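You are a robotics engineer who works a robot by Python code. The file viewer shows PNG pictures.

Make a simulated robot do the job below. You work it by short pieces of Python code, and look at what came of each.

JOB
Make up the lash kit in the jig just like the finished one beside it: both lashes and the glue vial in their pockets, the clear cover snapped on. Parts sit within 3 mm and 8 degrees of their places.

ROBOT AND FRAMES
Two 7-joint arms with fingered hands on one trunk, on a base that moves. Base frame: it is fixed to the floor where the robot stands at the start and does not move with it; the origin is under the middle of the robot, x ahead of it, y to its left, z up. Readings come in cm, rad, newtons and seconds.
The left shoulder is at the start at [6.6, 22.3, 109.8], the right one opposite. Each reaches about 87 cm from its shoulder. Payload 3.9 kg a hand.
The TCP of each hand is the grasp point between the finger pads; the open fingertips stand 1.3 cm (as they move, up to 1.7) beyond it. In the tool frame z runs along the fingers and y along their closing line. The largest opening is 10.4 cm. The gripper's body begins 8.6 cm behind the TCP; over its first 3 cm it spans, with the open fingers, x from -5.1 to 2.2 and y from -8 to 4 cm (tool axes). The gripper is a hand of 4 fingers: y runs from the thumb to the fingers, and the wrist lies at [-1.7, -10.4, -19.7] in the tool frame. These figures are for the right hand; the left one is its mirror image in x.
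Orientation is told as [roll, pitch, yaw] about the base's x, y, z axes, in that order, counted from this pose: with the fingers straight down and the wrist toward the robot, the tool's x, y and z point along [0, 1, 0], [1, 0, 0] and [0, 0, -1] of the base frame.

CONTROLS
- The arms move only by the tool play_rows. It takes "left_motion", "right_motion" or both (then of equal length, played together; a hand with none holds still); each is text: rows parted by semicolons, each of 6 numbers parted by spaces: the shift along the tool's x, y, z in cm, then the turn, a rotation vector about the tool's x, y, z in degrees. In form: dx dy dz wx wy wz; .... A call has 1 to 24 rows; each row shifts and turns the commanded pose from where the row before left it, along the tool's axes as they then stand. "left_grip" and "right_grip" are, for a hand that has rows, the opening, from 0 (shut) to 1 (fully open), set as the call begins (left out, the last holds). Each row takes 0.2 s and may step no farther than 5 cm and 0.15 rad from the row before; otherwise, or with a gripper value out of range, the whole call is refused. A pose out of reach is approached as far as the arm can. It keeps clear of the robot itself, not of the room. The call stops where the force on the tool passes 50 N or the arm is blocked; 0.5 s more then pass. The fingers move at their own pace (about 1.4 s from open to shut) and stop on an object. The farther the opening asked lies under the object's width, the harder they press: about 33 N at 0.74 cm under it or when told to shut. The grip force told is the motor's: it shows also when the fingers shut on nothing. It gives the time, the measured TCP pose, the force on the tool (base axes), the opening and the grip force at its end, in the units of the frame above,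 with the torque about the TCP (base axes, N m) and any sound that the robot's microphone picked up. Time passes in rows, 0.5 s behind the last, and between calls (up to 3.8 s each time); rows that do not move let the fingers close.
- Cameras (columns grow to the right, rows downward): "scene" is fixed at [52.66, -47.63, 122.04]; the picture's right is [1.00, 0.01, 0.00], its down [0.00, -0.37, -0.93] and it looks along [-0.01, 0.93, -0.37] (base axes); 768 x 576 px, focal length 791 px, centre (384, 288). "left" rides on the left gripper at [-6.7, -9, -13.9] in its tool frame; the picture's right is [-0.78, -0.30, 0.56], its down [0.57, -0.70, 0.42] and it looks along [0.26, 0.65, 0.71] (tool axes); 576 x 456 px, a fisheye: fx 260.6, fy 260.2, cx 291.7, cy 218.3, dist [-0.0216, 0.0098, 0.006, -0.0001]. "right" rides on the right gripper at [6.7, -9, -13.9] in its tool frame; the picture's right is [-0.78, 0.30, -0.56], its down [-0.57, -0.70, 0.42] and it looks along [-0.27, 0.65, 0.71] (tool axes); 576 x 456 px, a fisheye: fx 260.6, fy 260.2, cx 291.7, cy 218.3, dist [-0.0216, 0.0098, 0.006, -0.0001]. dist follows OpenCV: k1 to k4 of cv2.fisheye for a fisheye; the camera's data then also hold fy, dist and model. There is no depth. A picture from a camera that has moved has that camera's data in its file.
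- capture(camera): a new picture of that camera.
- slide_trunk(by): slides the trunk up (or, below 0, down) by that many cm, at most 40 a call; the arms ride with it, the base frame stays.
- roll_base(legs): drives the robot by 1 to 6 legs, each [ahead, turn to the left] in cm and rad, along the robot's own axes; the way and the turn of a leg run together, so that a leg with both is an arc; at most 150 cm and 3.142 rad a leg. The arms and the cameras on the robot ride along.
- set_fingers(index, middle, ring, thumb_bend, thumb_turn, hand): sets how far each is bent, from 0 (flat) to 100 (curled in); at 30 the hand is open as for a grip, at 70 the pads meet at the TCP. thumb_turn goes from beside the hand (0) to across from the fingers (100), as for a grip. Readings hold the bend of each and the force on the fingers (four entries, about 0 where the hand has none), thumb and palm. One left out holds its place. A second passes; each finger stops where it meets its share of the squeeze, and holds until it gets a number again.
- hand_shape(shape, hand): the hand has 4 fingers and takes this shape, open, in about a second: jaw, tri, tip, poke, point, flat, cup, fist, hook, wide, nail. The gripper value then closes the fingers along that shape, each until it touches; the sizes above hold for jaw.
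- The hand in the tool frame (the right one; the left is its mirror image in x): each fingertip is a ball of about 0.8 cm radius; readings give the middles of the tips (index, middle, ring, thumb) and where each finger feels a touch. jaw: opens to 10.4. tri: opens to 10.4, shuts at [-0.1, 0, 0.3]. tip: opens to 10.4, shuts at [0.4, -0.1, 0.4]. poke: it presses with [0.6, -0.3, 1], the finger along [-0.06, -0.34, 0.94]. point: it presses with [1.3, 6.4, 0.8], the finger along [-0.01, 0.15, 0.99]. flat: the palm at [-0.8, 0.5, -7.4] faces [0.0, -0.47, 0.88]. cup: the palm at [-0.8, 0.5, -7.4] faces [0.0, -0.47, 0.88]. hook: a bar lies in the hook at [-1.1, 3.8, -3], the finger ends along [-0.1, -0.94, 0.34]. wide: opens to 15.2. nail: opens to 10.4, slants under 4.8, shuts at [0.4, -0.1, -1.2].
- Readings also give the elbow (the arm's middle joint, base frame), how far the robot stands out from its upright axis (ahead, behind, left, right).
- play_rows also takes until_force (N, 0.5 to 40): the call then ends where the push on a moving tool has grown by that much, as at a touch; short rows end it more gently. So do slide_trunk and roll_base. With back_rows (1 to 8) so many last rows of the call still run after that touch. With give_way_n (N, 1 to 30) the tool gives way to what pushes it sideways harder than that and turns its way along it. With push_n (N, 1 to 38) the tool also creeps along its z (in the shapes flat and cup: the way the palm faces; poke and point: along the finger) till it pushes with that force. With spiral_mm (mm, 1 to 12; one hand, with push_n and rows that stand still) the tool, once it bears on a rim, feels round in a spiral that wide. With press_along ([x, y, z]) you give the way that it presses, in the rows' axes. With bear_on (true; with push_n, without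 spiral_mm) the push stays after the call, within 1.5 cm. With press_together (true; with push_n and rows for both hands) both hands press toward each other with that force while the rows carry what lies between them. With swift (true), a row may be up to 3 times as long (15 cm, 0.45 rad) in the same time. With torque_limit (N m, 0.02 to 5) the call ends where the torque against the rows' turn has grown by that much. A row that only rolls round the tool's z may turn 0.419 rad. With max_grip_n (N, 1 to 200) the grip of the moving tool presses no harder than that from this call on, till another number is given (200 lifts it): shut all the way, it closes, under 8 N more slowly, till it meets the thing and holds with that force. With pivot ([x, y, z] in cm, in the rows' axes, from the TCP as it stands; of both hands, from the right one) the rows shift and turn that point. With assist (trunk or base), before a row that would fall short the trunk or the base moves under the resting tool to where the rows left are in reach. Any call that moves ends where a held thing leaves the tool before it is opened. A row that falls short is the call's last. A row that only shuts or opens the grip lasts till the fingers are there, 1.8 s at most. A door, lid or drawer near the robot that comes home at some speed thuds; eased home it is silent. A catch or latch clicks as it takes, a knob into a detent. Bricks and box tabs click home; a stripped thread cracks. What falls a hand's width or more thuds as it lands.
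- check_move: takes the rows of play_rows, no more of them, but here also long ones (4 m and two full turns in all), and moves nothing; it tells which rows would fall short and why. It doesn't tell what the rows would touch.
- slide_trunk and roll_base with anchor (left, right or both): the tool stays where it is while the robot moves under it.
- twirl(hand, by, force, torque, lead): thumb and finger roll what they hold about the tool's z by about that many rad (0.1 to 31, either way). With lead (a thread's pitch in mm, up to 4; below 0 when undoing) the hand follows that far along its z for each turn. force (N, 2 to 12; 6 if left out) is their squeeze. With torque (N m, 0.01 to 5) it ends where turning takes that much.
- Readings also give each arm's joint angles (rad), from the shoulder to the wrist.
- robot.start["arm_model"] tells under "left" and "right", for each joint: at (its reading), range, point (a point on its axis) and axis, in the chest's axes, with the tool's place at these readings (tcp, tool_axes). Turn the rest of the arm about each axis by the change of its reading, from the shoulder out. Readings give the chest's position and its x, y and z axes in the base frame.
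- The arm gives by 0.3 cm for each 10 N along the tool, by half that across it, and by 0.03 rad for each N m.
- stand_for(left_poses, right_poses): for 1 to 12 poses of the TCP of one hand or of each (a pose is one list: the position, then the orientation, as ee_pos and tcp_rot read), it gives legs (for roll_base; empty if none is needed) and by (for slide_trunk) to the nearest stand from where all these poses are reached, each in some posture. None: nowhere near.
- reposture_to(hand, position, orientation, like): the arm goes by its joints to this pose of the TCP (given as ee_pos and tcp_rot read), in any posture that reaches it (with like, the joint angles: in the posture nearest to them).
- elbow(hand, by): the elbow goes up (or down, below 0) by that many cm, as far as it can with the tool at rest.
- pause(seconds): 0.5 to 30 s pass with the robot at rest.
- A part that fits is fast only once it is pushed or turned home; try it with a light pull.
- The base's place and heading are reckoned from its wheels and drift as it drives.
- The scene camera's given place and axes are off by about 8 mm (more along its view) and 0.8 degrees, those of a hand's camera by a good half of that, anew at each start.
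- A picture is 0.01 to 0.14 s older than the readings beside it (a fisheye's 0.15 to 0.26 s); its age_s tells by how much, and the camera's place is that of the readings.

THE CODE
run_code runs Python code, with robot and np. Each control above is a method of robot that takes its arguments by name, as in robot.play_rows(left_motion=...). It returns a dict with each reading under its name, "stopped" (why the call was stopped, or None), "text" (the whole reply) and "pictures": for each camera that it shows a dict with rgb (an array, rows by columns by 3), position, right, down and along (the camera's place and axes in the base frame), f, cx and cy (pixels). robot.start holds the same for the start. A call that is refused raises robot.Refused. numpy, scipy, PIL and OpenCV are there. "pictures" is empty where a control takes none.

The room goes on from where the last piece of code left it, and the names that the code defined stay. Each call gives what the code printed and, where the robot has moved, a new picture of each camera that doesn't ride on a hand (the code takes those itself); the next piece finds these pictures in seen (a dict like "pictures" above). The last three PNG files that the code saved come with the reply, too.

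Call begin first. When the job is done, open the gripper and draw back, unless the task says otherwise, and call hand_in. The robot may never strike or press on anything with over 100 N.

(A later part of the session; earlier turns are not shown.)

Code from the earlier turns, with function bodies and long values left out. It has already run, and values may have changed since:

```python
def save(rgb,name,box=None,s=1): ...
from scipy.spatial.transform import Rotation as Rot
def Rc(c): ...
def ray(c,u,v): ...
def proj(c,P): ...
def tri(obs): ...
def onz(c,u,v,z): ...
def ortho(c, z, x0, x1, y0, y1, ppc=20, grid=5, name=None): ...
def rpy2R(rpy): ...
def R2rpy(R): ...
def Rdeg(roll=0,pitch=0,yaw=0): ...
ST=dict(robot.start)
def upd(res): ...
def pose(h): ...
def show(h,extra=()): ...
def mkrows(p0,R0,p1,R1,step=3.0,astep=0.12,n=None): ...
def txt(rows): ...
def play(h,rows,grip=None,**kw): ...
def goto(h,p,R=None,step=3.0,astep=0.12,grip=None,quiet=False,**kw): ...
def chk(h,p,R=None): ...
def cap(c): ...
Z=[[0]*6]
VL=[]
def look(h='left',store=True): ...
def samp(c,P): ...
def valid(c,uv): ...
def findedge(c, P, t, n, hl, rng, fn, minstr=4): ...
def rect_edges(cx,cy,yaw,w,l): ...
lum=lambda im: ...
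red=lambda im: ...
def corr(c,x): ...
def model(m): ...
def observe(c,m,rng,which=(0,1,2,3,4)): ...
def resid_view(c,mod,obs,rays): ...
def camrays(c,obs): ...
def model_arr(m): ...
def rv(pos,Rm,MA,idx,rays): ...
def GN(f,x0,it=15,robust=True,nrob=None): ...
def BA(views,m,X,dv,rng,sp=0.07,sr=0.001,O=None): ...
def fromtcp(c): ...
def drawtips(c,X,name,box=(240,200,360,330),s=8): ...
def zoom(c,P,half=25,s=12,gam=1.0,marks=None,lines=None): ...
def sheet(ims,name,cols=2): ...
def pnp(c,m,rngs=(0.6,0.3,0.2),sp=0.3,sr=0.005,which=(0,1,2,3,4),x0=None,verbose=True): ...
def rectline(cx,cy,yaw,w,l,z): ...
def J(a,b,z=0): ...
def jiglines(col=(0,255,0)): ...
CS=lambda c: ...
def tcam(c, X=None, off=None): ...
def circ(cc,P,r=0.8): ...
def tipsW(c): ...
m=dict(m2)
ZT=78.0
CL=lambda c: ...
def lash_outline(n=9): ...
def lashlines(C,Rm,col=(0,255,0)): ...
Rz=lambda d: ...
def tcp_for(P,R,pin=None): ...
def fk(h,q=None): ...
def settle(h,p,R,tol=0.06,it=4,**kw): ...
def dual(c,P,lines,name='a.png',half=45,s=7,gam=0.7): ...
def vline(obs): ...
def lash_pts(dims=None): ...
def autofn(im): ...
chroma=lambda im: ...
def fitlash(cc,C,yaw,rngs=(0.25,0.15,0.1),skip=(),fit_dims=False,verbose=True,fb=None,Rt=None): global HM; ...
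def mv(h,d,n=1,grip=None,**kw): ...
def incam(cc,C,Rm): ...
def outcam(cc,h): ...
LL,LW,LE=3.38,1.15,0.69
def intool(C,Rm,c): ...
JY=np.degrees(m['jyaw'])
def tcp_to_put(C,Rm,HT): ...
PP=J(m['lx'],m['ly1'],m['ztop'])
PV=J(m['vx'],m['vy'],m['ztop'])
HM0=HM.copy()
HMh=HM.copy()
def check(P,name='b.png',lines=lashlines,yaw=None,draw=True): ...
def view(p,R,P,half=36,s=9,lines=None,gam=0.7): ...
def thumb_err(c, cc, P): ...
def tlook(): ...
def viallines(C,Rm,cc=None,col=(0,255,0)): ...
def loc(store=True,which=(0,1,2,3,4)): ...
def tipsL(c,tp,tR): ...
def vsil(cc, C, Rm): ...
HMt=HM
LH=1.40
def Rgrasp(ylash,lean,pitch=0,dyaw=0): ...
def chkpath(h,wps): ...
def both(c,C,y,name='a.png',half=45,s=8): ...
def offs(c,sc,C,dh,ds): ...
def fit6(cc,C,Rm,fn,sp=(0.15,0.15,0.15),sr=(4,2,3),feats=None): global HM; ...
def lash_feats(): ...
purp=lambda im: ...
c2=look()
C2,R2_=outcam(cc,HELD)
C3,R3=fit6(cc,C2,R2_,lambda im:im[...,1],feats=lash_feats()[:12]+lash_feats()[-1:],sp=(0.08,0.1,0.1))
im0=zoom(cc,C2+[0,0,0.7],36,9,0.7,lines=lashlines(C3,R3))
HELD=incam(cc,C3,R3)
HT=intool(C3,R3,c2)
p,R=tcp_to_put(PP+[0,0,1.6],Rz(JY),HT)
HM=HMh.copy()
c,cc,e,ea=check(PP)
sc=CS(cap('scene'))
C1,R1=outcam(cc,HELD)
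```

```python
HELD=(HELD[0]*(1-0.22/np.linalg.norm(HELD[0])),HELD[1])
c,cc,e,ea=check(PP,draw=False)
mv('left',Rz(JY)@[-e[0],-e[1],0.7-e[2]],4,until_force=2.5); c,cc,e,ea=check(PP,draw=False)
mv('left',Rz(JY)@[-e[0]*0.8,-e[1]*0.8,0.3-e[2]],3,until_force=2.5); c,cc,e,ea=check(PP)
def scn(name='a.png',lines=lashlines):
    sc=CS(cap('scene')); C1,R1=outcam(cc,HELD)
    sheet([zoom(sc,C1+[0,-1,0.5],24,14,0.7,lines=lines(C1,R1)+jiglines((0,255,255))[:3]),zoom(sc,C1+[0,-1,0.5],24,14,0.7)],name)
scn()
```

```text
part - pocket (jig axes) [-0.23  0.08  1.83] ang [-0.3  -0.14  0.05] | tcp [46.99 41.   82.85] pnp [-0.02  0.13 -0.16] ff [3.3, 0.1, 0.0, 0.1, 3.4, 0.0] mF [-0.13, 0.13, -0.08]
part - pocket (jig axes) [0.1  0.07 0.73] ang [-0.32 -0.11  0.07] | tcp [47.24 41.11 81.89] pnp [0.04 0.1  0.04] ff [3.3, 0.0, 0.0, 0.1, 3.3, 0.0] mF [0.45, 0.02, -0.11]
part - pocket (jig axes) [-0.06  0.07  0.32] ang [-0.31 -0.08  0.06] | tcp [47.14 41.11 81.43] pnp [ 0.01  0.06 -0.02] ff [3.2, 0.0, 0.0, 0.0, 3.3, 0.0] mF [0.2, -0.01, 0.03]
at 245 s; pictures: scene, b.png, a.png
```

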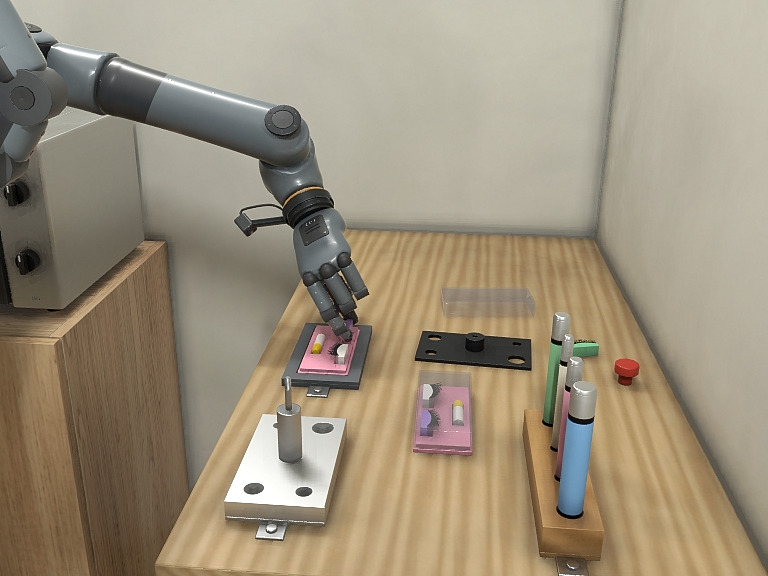

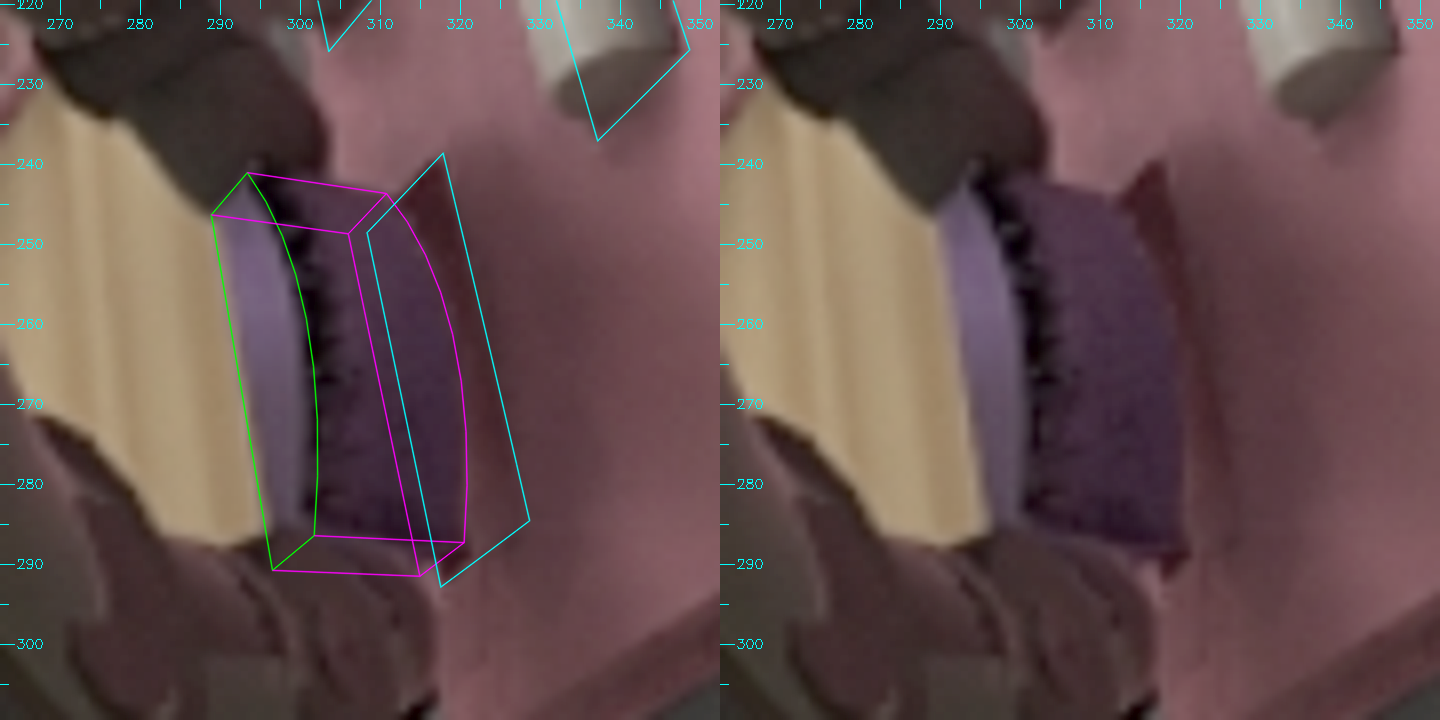

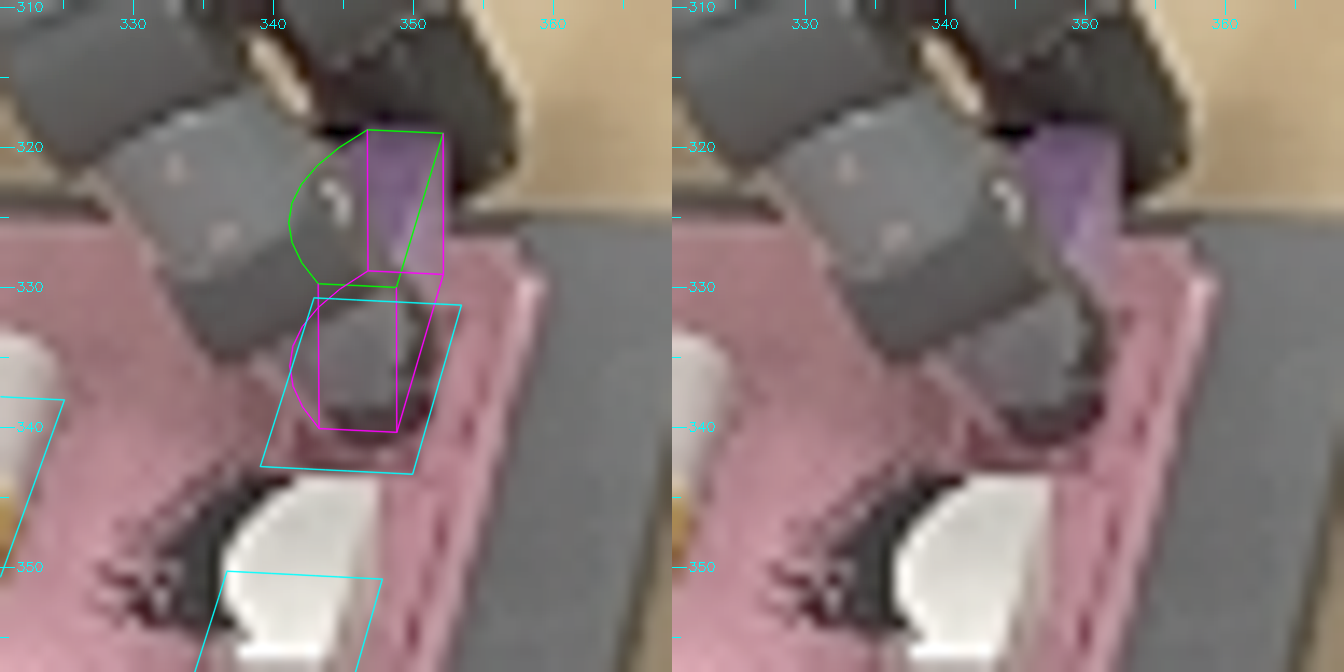

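```python
mv('left',Rz(JY)@[0.04,-0.08,-0.12],2); c,cc,e,ea=check(PP,draw=False)
if max(abs(e[0]),abs(e[1]))>0.05:
    mv('left',Rz(JY)@[-e[0]*0.7,-e[1]*0.7,0],1); c,cc,e,ea=check(PP,draw=False)
res=mv('left',(0,0,-0.45),9,until_force=2.0); show('left',['touch','finger forces']); c,cc,e,ea=check(PP); scn()
```

```text
part - pocket (jig axes) [-0.05  0.1   0.22] ang [-0.32 -0.15 -0.  ] | tcp [47.21 41.22 81.37] pnp [ 0.08 -0.02  0.  ] ff [3.3, 0.0, 0.1, 0.0, 3.3, 0.0] mF [0.06, 0.01, -0.17]
part - pocket (jig axes) [ 0.04 -0.09  0.21] ang [-0.28 -0.14  0.05] | tcp [47.26 40.89 81.25] pnp [-0.02  0.07 -0.11] ff [3.3, 0.1, 0.1, 0.1, 3.3, 0.0] mF [-0.38, 0.23, -0.18]
left t 249.5 pos [47.24, 40.88, 81.14] rot [ 28.   -5.4 -85.6] F [0.3, 0.1, 0.6] w 3.09 gf 4.2 stop stopped in row 9 (left hand): the force on the tool changed by as much as was asked; the commanded pose now lies on the row's line, as far along as the tool got
    touch [[-0.79, 1.56, 0.58], None, None, [-0.12, -1.95, 0.37]]
    finger forces [3.8, 0.1, 0.1, 0.0, 4.0, 0.1]
part - pocket (jig axes) [-0.01 -0.1  -0.09] ang [-0.22 -0.18  0.01] | tcp [47.24 40.88 81.14] pnp [ 0.19  0.1  -0.05] ff [3.7, 0.0, 0.0, 0.1, 4.0, 0.1] mF [-0.32, -0.21, 0.63]
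at 250 s; pictures: scene, b.png, a.png
```

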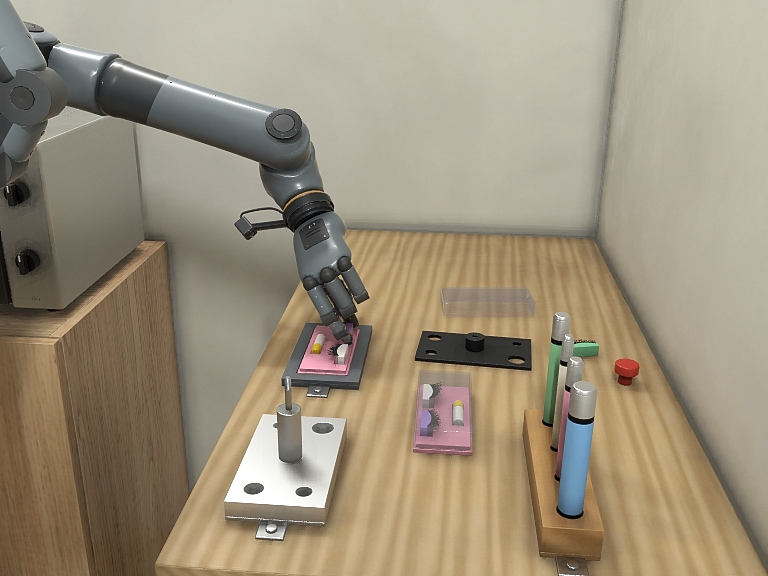

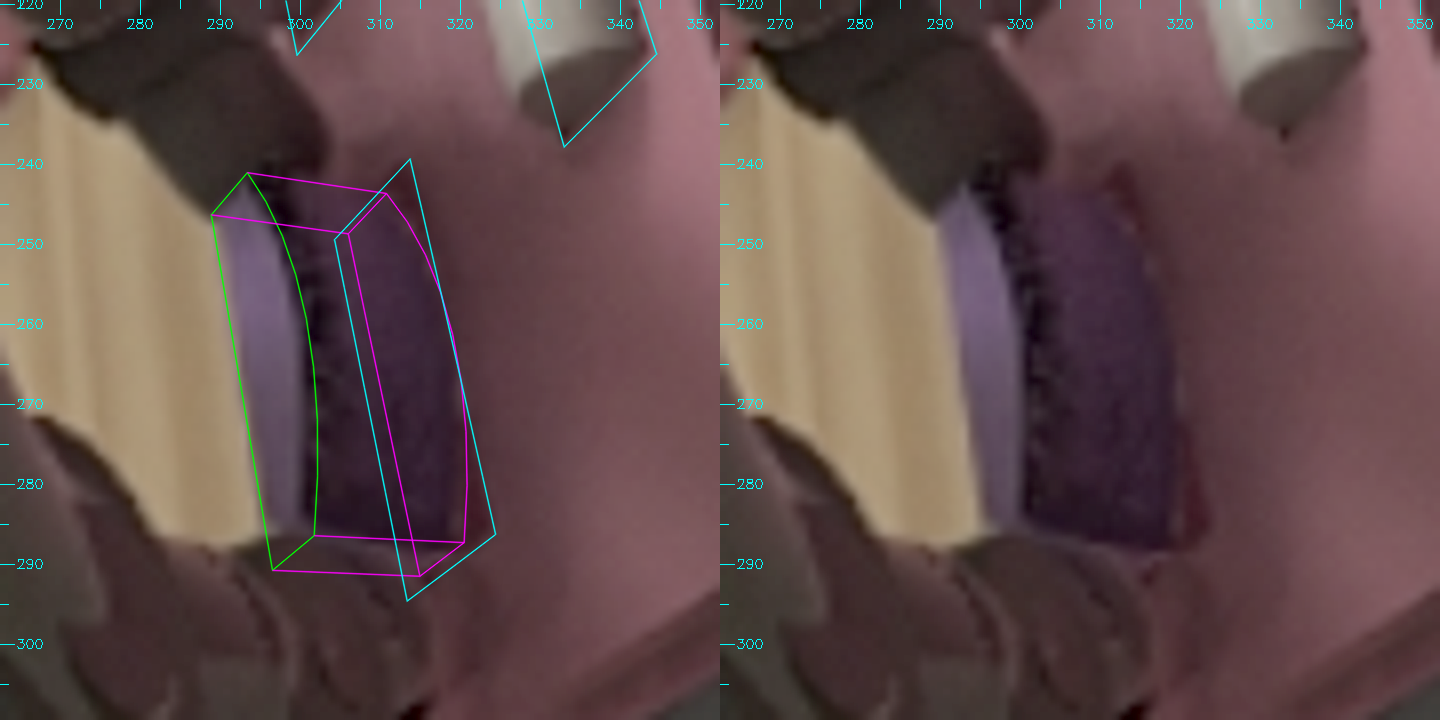

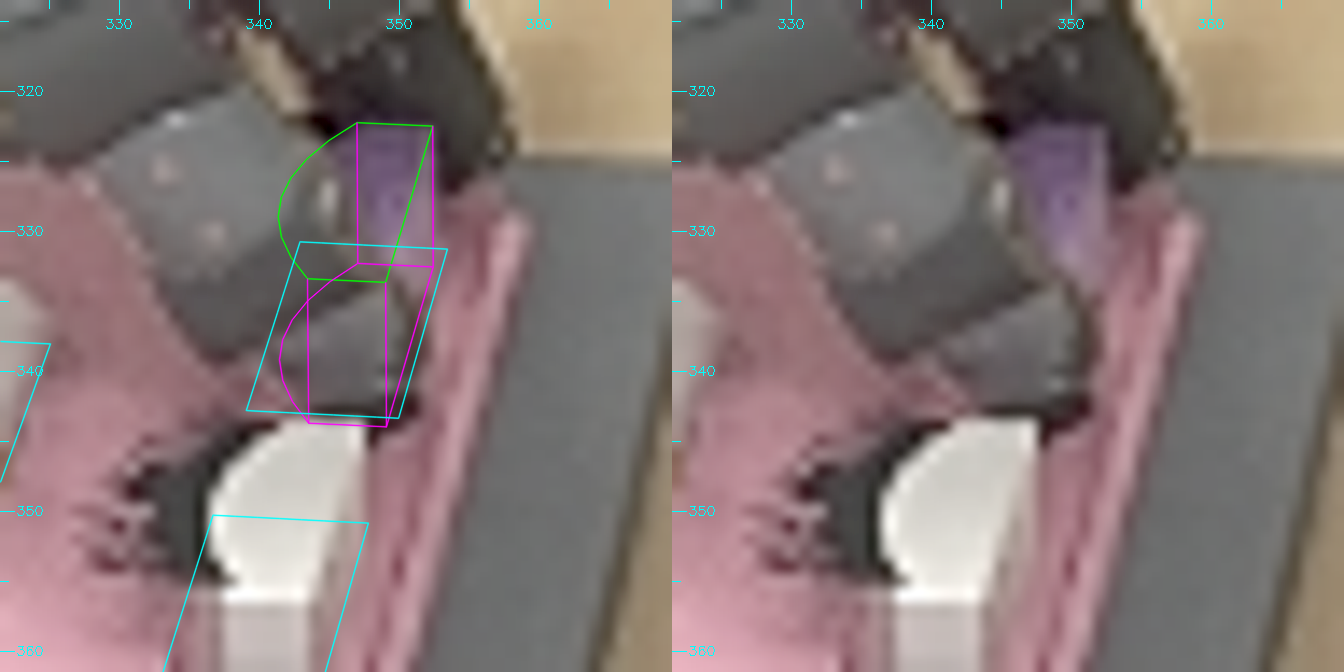

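```python
for k in range(3):
    mv('left',Rz(JY)@[0.0-e[0]*0.5,-e[1]*0.6,0],1); c,cc,e,ea=check(PP,name='a.png')
    if abs(e[1])<0.045 and abs(e[0])<0.05: break
if abs(e[1])<0.06 and abs(e[0])<0.07:
    play('left',Z*2,grip=0.375); show('left',['finger forces'])
    c,cc,e,ea=check(PP,lines=lambda C,R:lashlines(PP+[0,0,-0.37],Rz(JY))[:1])
```

```text
part - pocket (jig axes) [-0.01 -0.1  -0.09] ang [-0.22 -0.18  0.03] | tcp [47.24 40.89 81.14] pnp [ 0.19  0.08 -0.04] ff [3.7, 0.0, 0.0, 0.1, 4.0, 0.0] mF [-0.04, 0.04, 0.22]
part - pocket (jig axes) [-0.02  0.02 -0.08] ang [-0.23 -0.11  0.  ] | tcp [47.22 41.03 81.05] pnp [ 0.07  0.07 -0.06] ff [3.6, 0.0, 0.0, 0.0, 3.8, 0.0] mF [-0.06, 0.09, 0.42]
left t 253.1 pos [47.22, 41.02, 81.07] rot [ 28.   -5.4 -85.6] F [0.8, -1.0, 0.9] w 3.84 gf 0.0 stop None
    finger forces [0.1, 0.1, 0.0, 0.0, 0.4, 0.0]
part - pocket (jig axes) [-0.03  0.02 -0.09] ang [-0.24 -0.12  0.05] | tcp [47.21 41.07 81.04] pnp [ 0.07  0.03 -0.03] ff [0.2, 0.0, 0.0, 0.1, 0.9, 0.1] mF [0.05, 0.28, 0.65]
at 254 s; pictures: scene, a.png, b.png
```

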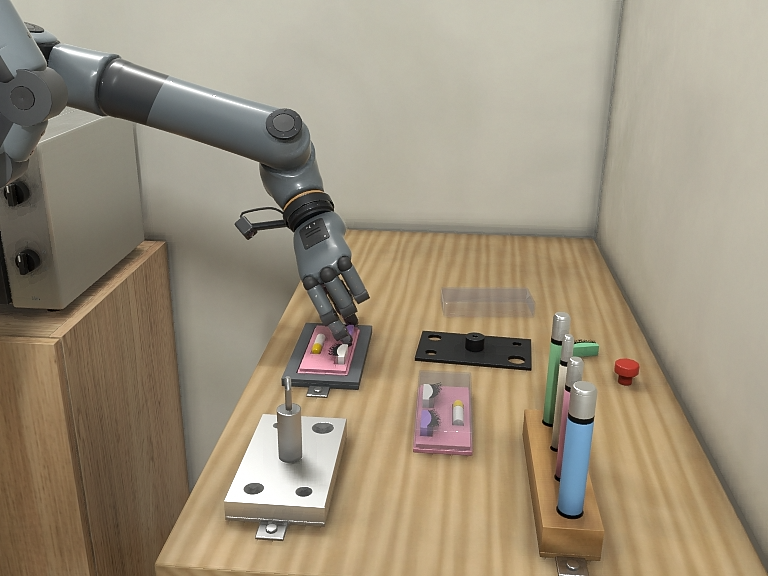

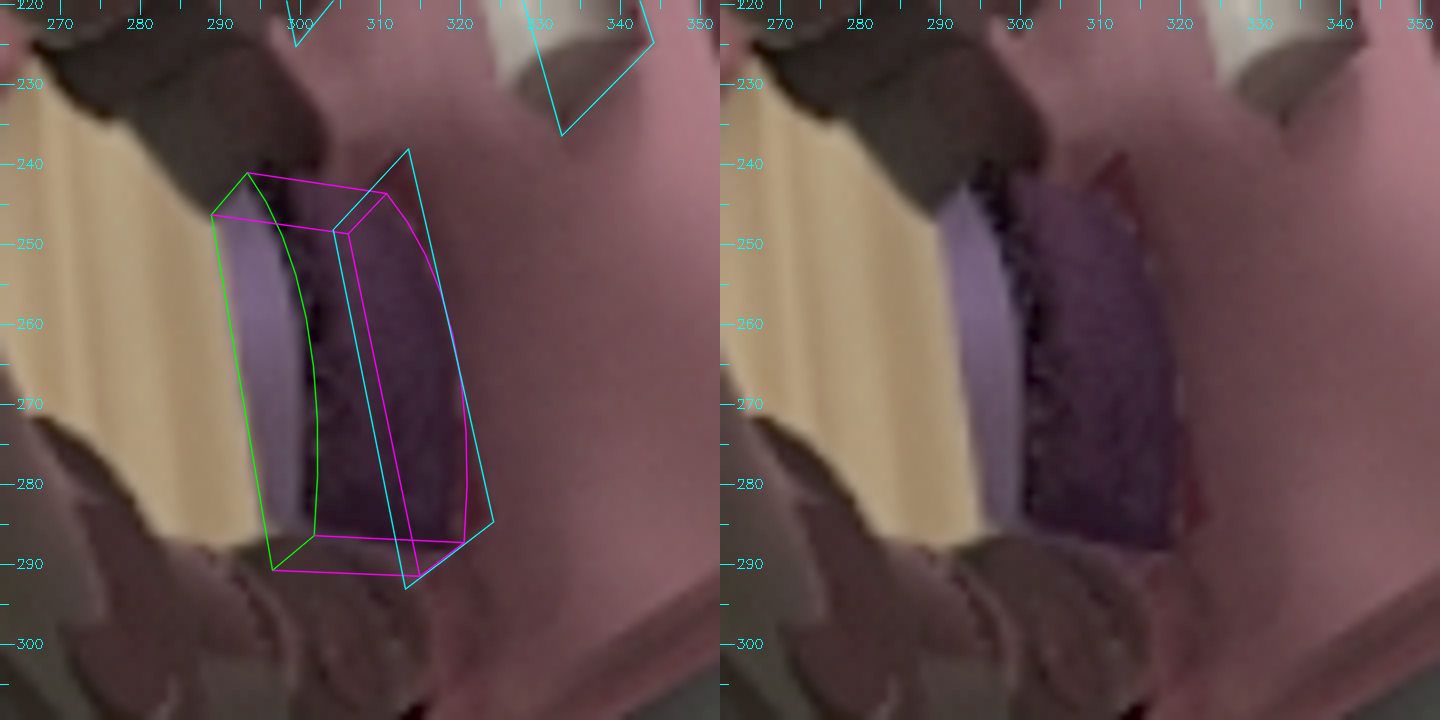

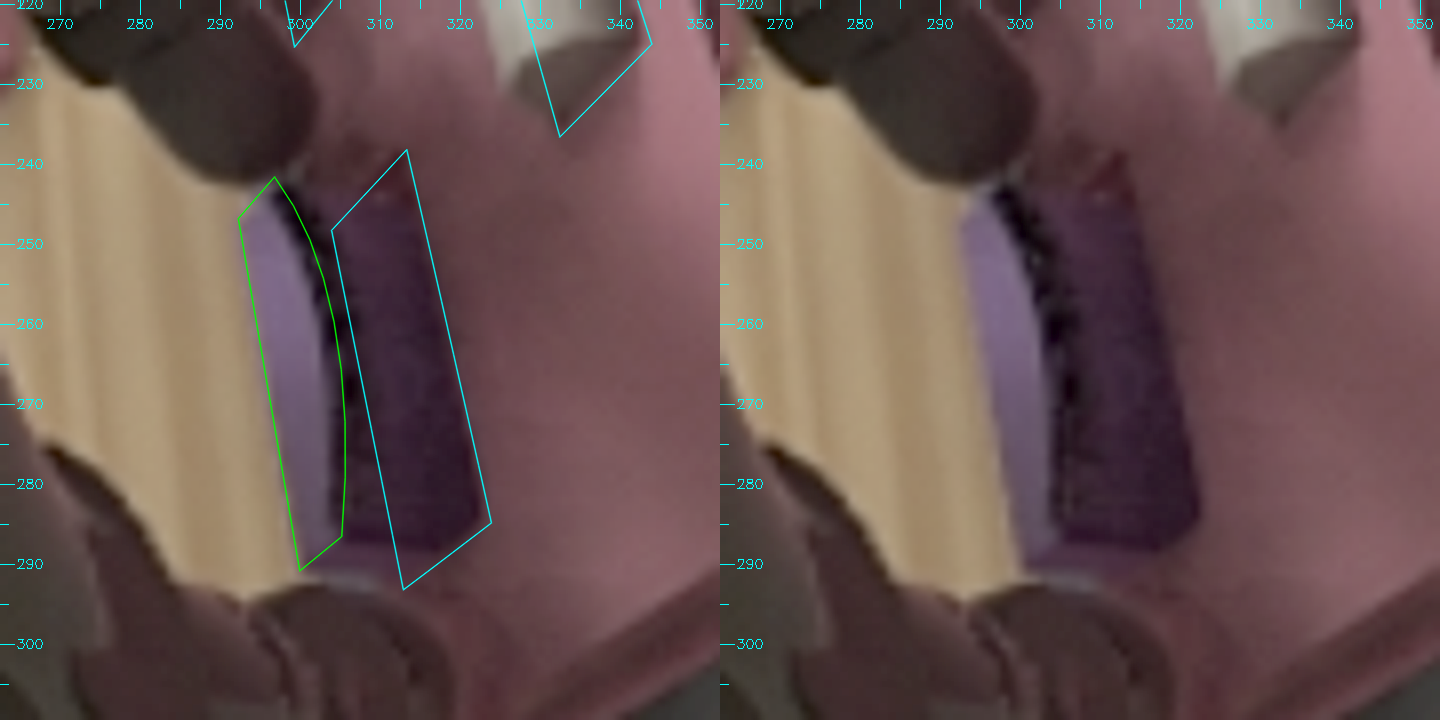

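```python
mv('left',(0,0,1.6),6,until_force=3); mv('left',(0,0,4),4); show('left',['elbow','joint angles'])
goto('left',(54,44,88),Rdeg(0,0,-45)); show('left',['elbow','joint angles'])
HM=HMt
V=[view((52,44,85.5),Rdeg(0,0,0),PV)]; print(ST['left_elbow'],ST['left_joint angles'])
save(V[0]['rgb'],'a.png',(340,200,576,420),5)
CV=[]
for p,ang in (((63,60,85),(0,0,0)),((66,58,86),(0,-25,10))):
    print(chk('left',p,Rdeg(*ang)).split('\n')[0])
    CV.append(view(p,Rdeg(*ang),PV)); print(ST['left_elbow'],ST['left_joint angles'])
Pc=np.array([65.7,54,79.2])
sheet([zoom(v,Pc,105,6,0.8) for v in CV[:1]],'b.png',1);sheet([zoom(v,Pc,130,5,0.8) for v in CV[1:]],'c.png',1)
```

```text
left t 256.7 pos [47.07, 41.11, 86.59] rot [ 28.   -5.5 -85.6] F [0.7, -1.0, 0.0] w 3.84 gf 0.0 stop None
    elbow [4.79, 51.08, 112.68]
    joint angles [-0.635, 1.627, 0.485, 1.904, 2.403, -0.902, -1.791]
left t 258.9 pos [54.28, 44.03, 88.04] rot [  0.   -0.1 -45. ] F [-0.8, -0.1, 1.0] w 3.84 gf 0.1 stop None
left t 258.9 pos [54.28, 44.03, 88.04] rot [  0.   -0.1 -45. ] F [-0.8, -0.1, 1.0] w 3.84 gf 0.1 stop None
    elbow [13.25, 50.57, 110.92]
    joint angles [0.319, 1.6, -0.332, 1.689, 2.011, -1.016, -0.705]
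pnp n 53 med px 0.15 x [-0.02 -0.01 -0.04] [-0.02 -0.02 -0.12]
[9.56, 49.39, 119.97] [0.037, 1.977, -0.459, 2.093, 1.237, -0.466, 0.77]
every row is in reach
pnp n 18 med px 0.02 x [-0.07  0.06  0.02] [ 0.   -0.09  0.02]
[19.71, 48.49, 105.77] [0.609, 1.318, -0.513, 1.155, 1.473, -0.927, -0.136]
every row is in reach
pnp n 11 med px 0.04 x [-0.13  0.17  0.13] [-0.07 -0.16  0.14]
[13.39, 49.93, 103.0] [0.225, 1.325, -0.374, 1.456, 0.815, -0.375, 0.613]
at 265 s; pictures: scene, a.png, b.png, c.png
```

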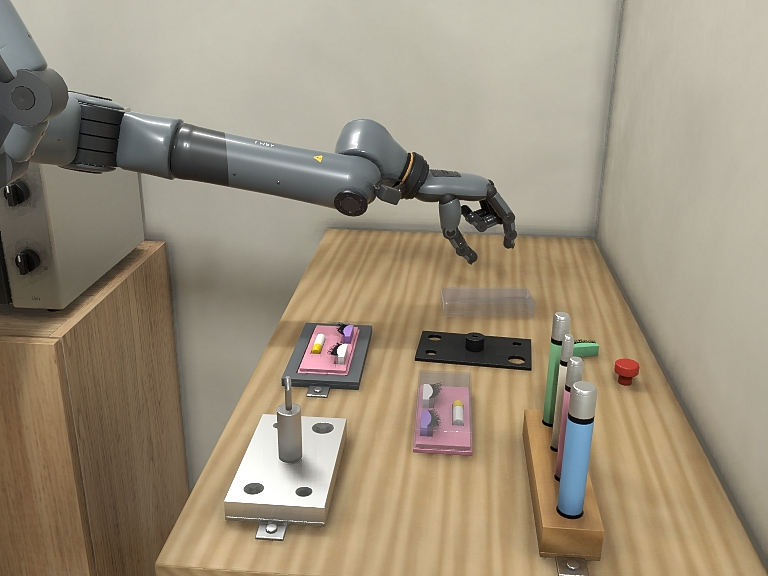

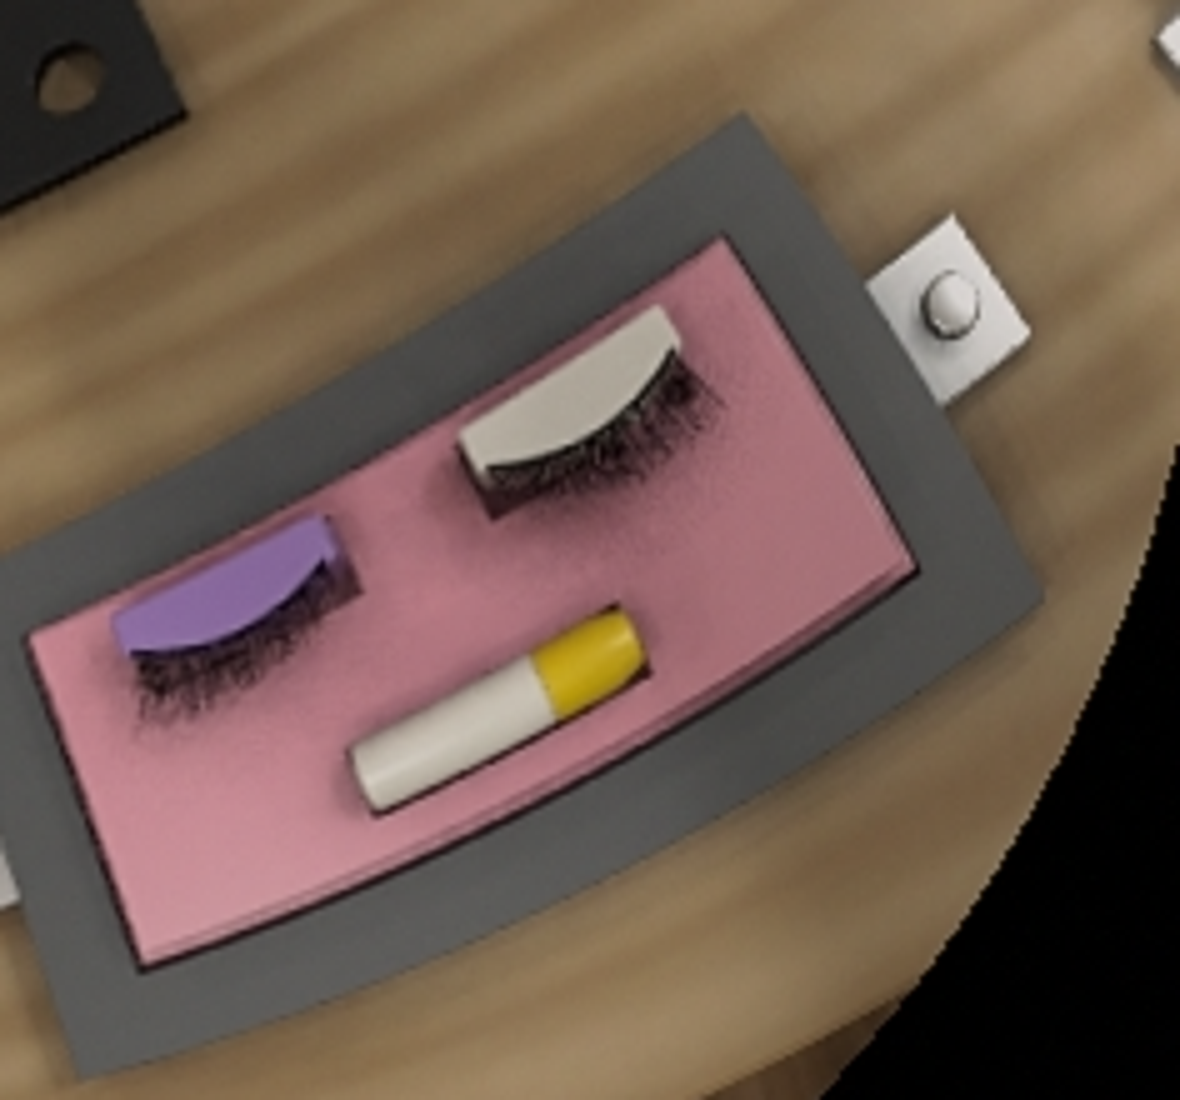

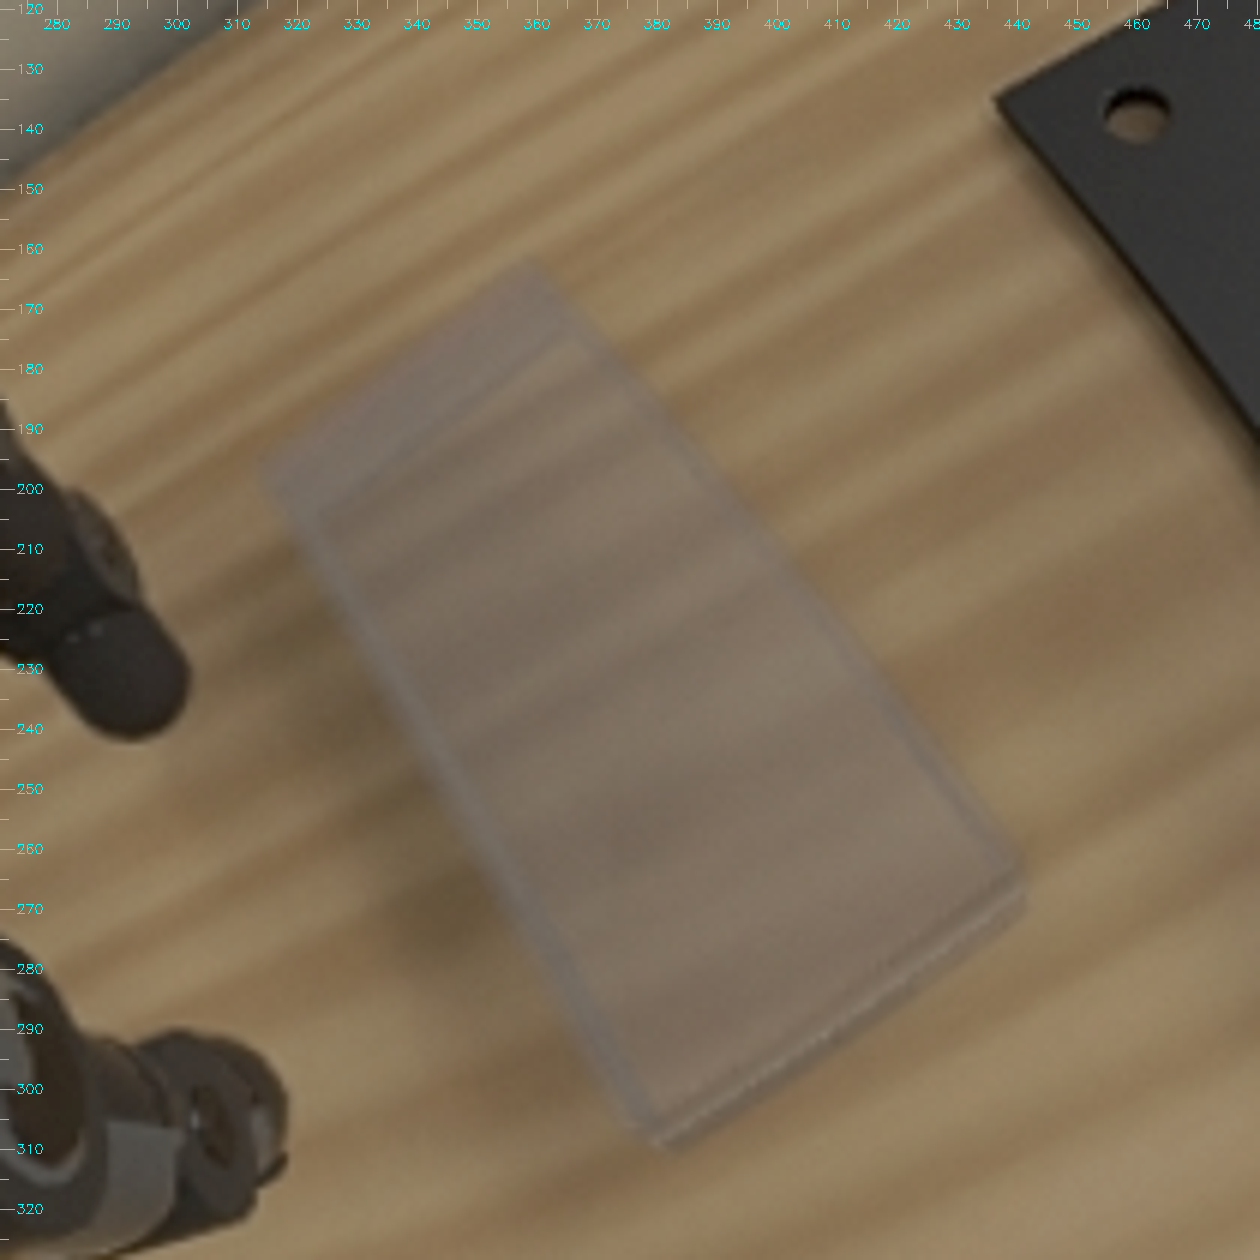

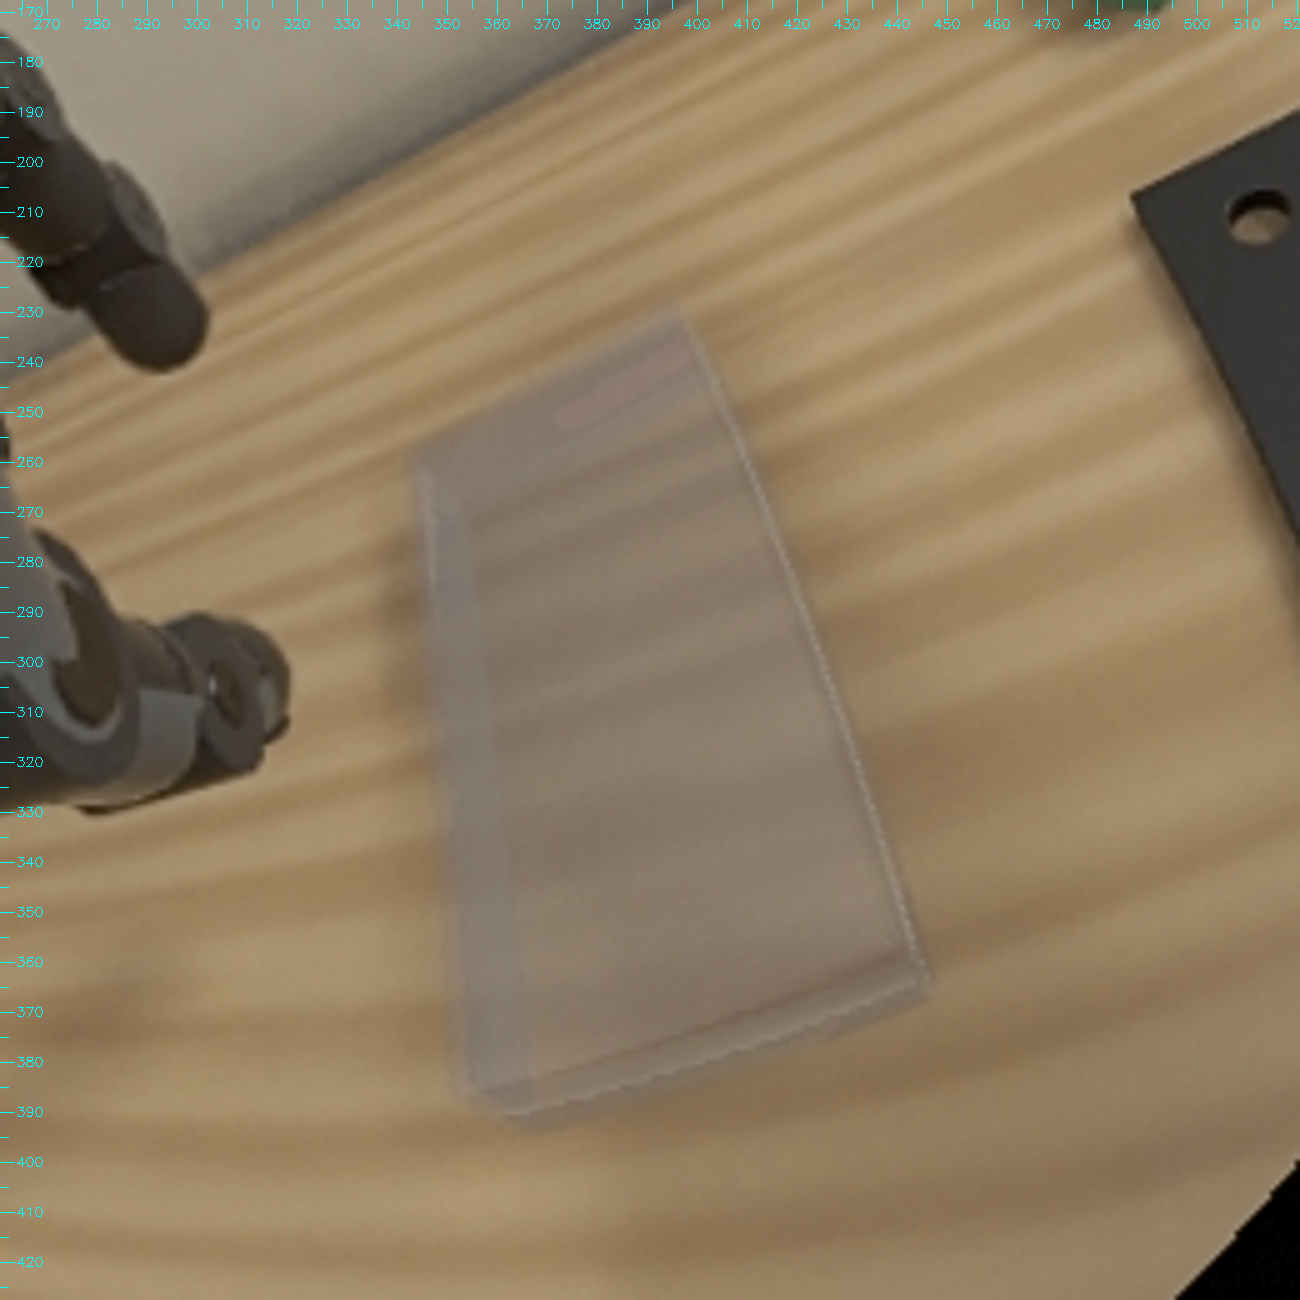

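```python
def boxcorners(C,Rm,w,l,h):
    return {(a,b,z):C+Rm@[a*w/2,b*l/2,z*h] for a in(1,-1) for b in(1,-1) for z in(0,1)}
def boxlines(C,Rm,w,l,h,col=(0,255,0)):
    K=boxcorners(C,Rm,w,l,h);L=[]
    ring=[(1,1),(1,-1),(-1,-1),(-1,1),(1,1)]
    for z,cl in((1,col),(0,(255,0,255))):
        L.append((np.concatenate([np.linspace(K[ring[i]+(z,)],K[ring[i+1]+(z,)],10) for i in range(4)]),cl))
    for q in ring[:4]: L.append((np.array([K[q+(0,)],K[q+(1,)]]),(255,0,255)))
    return L
print('top far corners',tri([(CV[0],358.7,160.3),(CV[1],396,228)]),tri([(CV[0],312.5,195),(CV[1],341.5,258.3)]))
print('on z 80.3',[onz(CV[1],*q,80.3) for q in ((396,228),(341.5,258.3),(351.5,387.5))],'bottom',[onz(CV[1],*q,ZT) for q in ((365.5,394.5),(448,366.5))])
cv9=pnp(CL(VL[9]),m,(0.35,0.2,0.15),0.12,0.003)[0]
def sil_feats(cc,C,Rm,w,l,h):
    # silhouette edges of the box: (unit-box point, tangent, outward normal)
    q=(cc['position']-C)@Rm;F=[]
    for ax,s_ in((0,1),(0,-1),(1,1),(1,-1)):
        half=(w,l)[ax]/2;n=np.zeros(3);n[ax]=s_;t=np.zeros(3);t[1-ax]=1
        z=0 if q[ax]*s_>half else 1
        for f in (np.linspace(-.8,.8,9) if ax==0 else np.linspace(-.7,.7,5)):
            u_=np.zeros(3);u_[ax]=s_*.5;u_[1-ax]=f*.5;u_[2]=z;F.append((u_,t,n))
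    return F
bl=lambda im:-(im[...,2]-0.55*im[...,0])*3
def box_obs(cc,C,Rm,dims,rng,fn=bl,minstr=3):
    ob=[]
    for u_,t,n in sil_feats(cc,C,Rm,*dims):
        P=C+Rm@(u_*dims);r_=findedge(cc,P,Rm@t,Rm@n,0.4,rng,fn,minstr)
        if r_: ob.append((u_,t,ray(cc,*proj(cc,P+Rm@n*r_[0]))[1]))
    return ob
def box_res(cc,ob,C,Rm,dims):
    r=[]
    for u_,t,dd in ob:
        N=np.cross(C+Rm@(u_*dims)-cc['position'],Rm@t);r.append(N@dd/np.linalg.norm(N)*cc['f']/0.4)
    return r
x=np.array([66.2,54.3,-90.,5.9,12.4,2.3]); cams=[CV[0],CV[1],cv9,CS(cap('scene'))]
for rng in (0.7,0.4,0.2):
    O=[box_obs(cc,np.array([x[0],x[1],ZT]),Rz(x[2]),x[3:],rng) for cc in cams]
    f=lambda x:np.concatenate([box_res(cc,o,np.array([x[0],x[1],ZT]),Rz(x[2]),x[3:]) for cc,o in zip(cams,O)])
    x,r,sd=GN(f,x); print(x,[len(o) for o in O],np.median(np.abs(r))*.4,sd)
Cc,yc,CD=np.array([x[0],x[1],ZT]),x[2],x[3:].copy()
sheet([zoom(cc,Cc+[0,0,1],h_,s_,0.8,lines=boxlines(Cc,Rz(yc),*CD)) for cc,h_,s_ in zip(cams,(90,105,90,55),(4,3,4,6))],'a.png')
```

```text
top far corners (array([72.08, 51.88, 79.95]), [0.05, 0.05]) (array([71.67, 57.56, 80.19]), [0.13, 0.13])
on z 80.3 [array([71.58, 51.85, 80.3 ]), array([71.36, 57.53, 80.3 ]), array([59.11, 57.01, 80.3 ])] bottom [array([59.22, 57.17, 78.  ]), array([59.45, 51.42, 78.  ])]
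pnp n 16 med px 0.10 x [ 0.17 -0.06  0.06] [-0.08  0.01 -0.13]
[ 65.77  54.45 -87.95   5.82  12.44   2.11] [26, 26, 26, 27] 0.711026905262962 [0.02 0.01 0.15 0.03 0.03 0.02]
[ 65.64  54.52 -87.89   5.65  12.22   2.11] [28, 28, 27, 28] 0.5028867691282641 [0.01 0.01 0.11 0.02 0.03 0.02]
[ 65.62  54.52 -87.92   5.66  12.23   2.13] [28, 28, 16, 28] 0.3113740958613549 [0.01 0.01 0.11 0.02 0.03 0.02]
at 265 s; pictures: a.png
```

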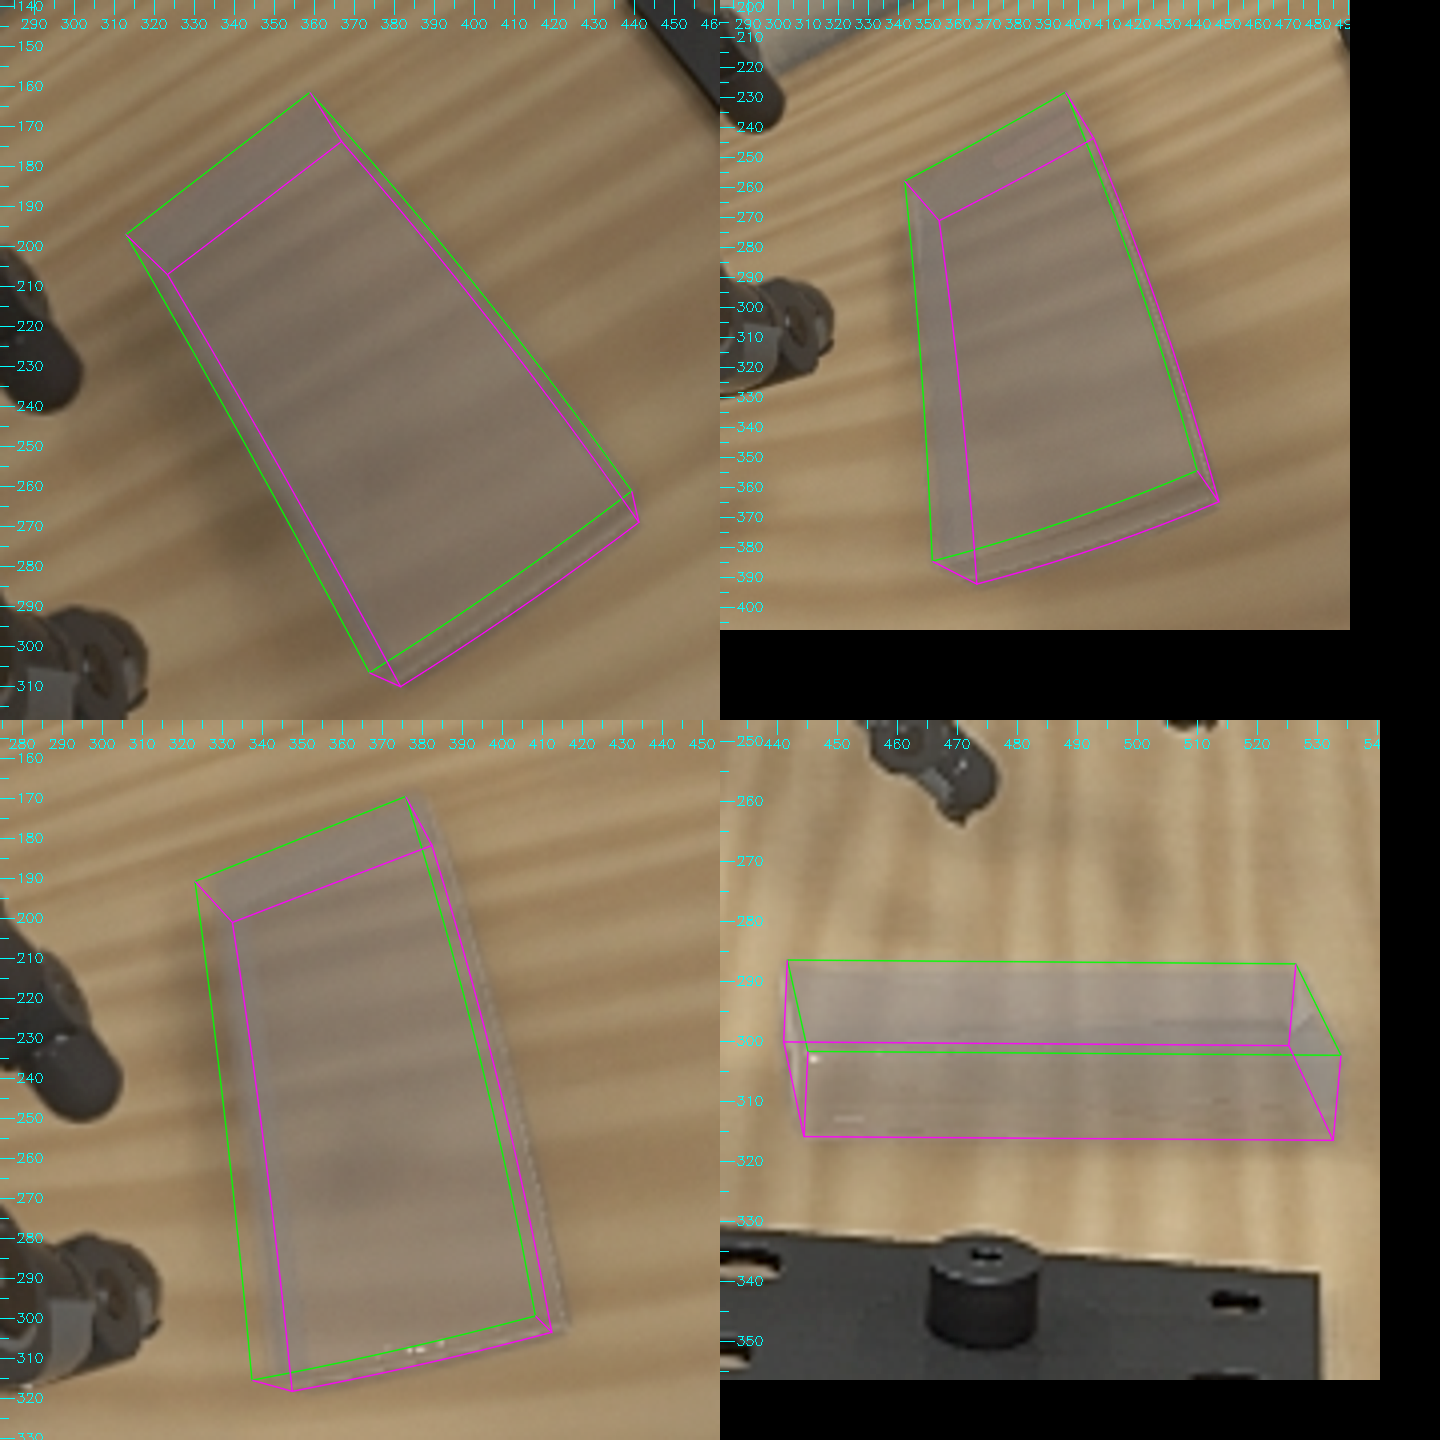

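```python
HM=HM0
JV=[pnp(CL(VL[i]),m,(0.35,0.2,0.15),0.12,0.003,verbose=False)[0] for i in range(7)]
def jortho(cc,z,ppc=60,ext=(3.6,7.2)):
    a=np.arange(-ext[0],ext[0],1/ppc);b=np.arange(-ext[1],ext[1],1/ppc)
    Bm,Am=np.meshgrid(b,a);cs,sn=np.cos(m['jyaw']),np.sin(m['jyaw'])
    P=np.stack([m['jx']+cs*Am-sn*Bm,m['jy']+sn*Am+cs*Bm,np.full_like(Am,z)],-1)
    return samp(cc,P)[0],a,b
import matplotlib; matplotlib.use('Agg'); import matplotlib.pyplot as plt
fig,ax=plt.subplots(4,1,figsize=(13,13))
for i in (1,2,3,4,5,6):
    im,a,b=jortho(JV[i],m['ztop'],100,(3.5,6.8)); r_=im[...,0]
    q=(JV[i]['position']-J(0,0,m['ztop']))@Rz(JY)
    sel=(b>-5.7)&(b<-4.8); pa=r_[:,sel].mean(1); ax[0].plot(a,pa,label=str(q.round(0)));ax[1].plot(a,pa)
    sel=(a>-0.5)&(a<0.7); pb=r_[sel].mean(0); ax[2].plot(b,pb);ax[3].plot(b,pb)
ax[0].set_xlim(-3.4,-2.2);ax[1].set_xlim(2.2,3.4);ax[2].set_xlim(-6.6,-5.4);ax[3].set_xlim(5.4,6.7);ax[0].legend()
for a_ in ax:a_.grid()
plt.tight_layout();plt.savefig('a.png')
save(VL[4]['rgb'],'b.png',(330,200,576,440),5)
```

```text
Traceback (most recent call last):
  File "code71", line 9, in <module>
    import matplotlib; matplotlib.use('Agg'); import matplotlib.pyplot as plt
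    ^^^^^^^^^^^^^^^^^
ModuleNotFoundError: No module named 'matplotlib'
at 265 s; pictures: none, as the robot has not moved
```

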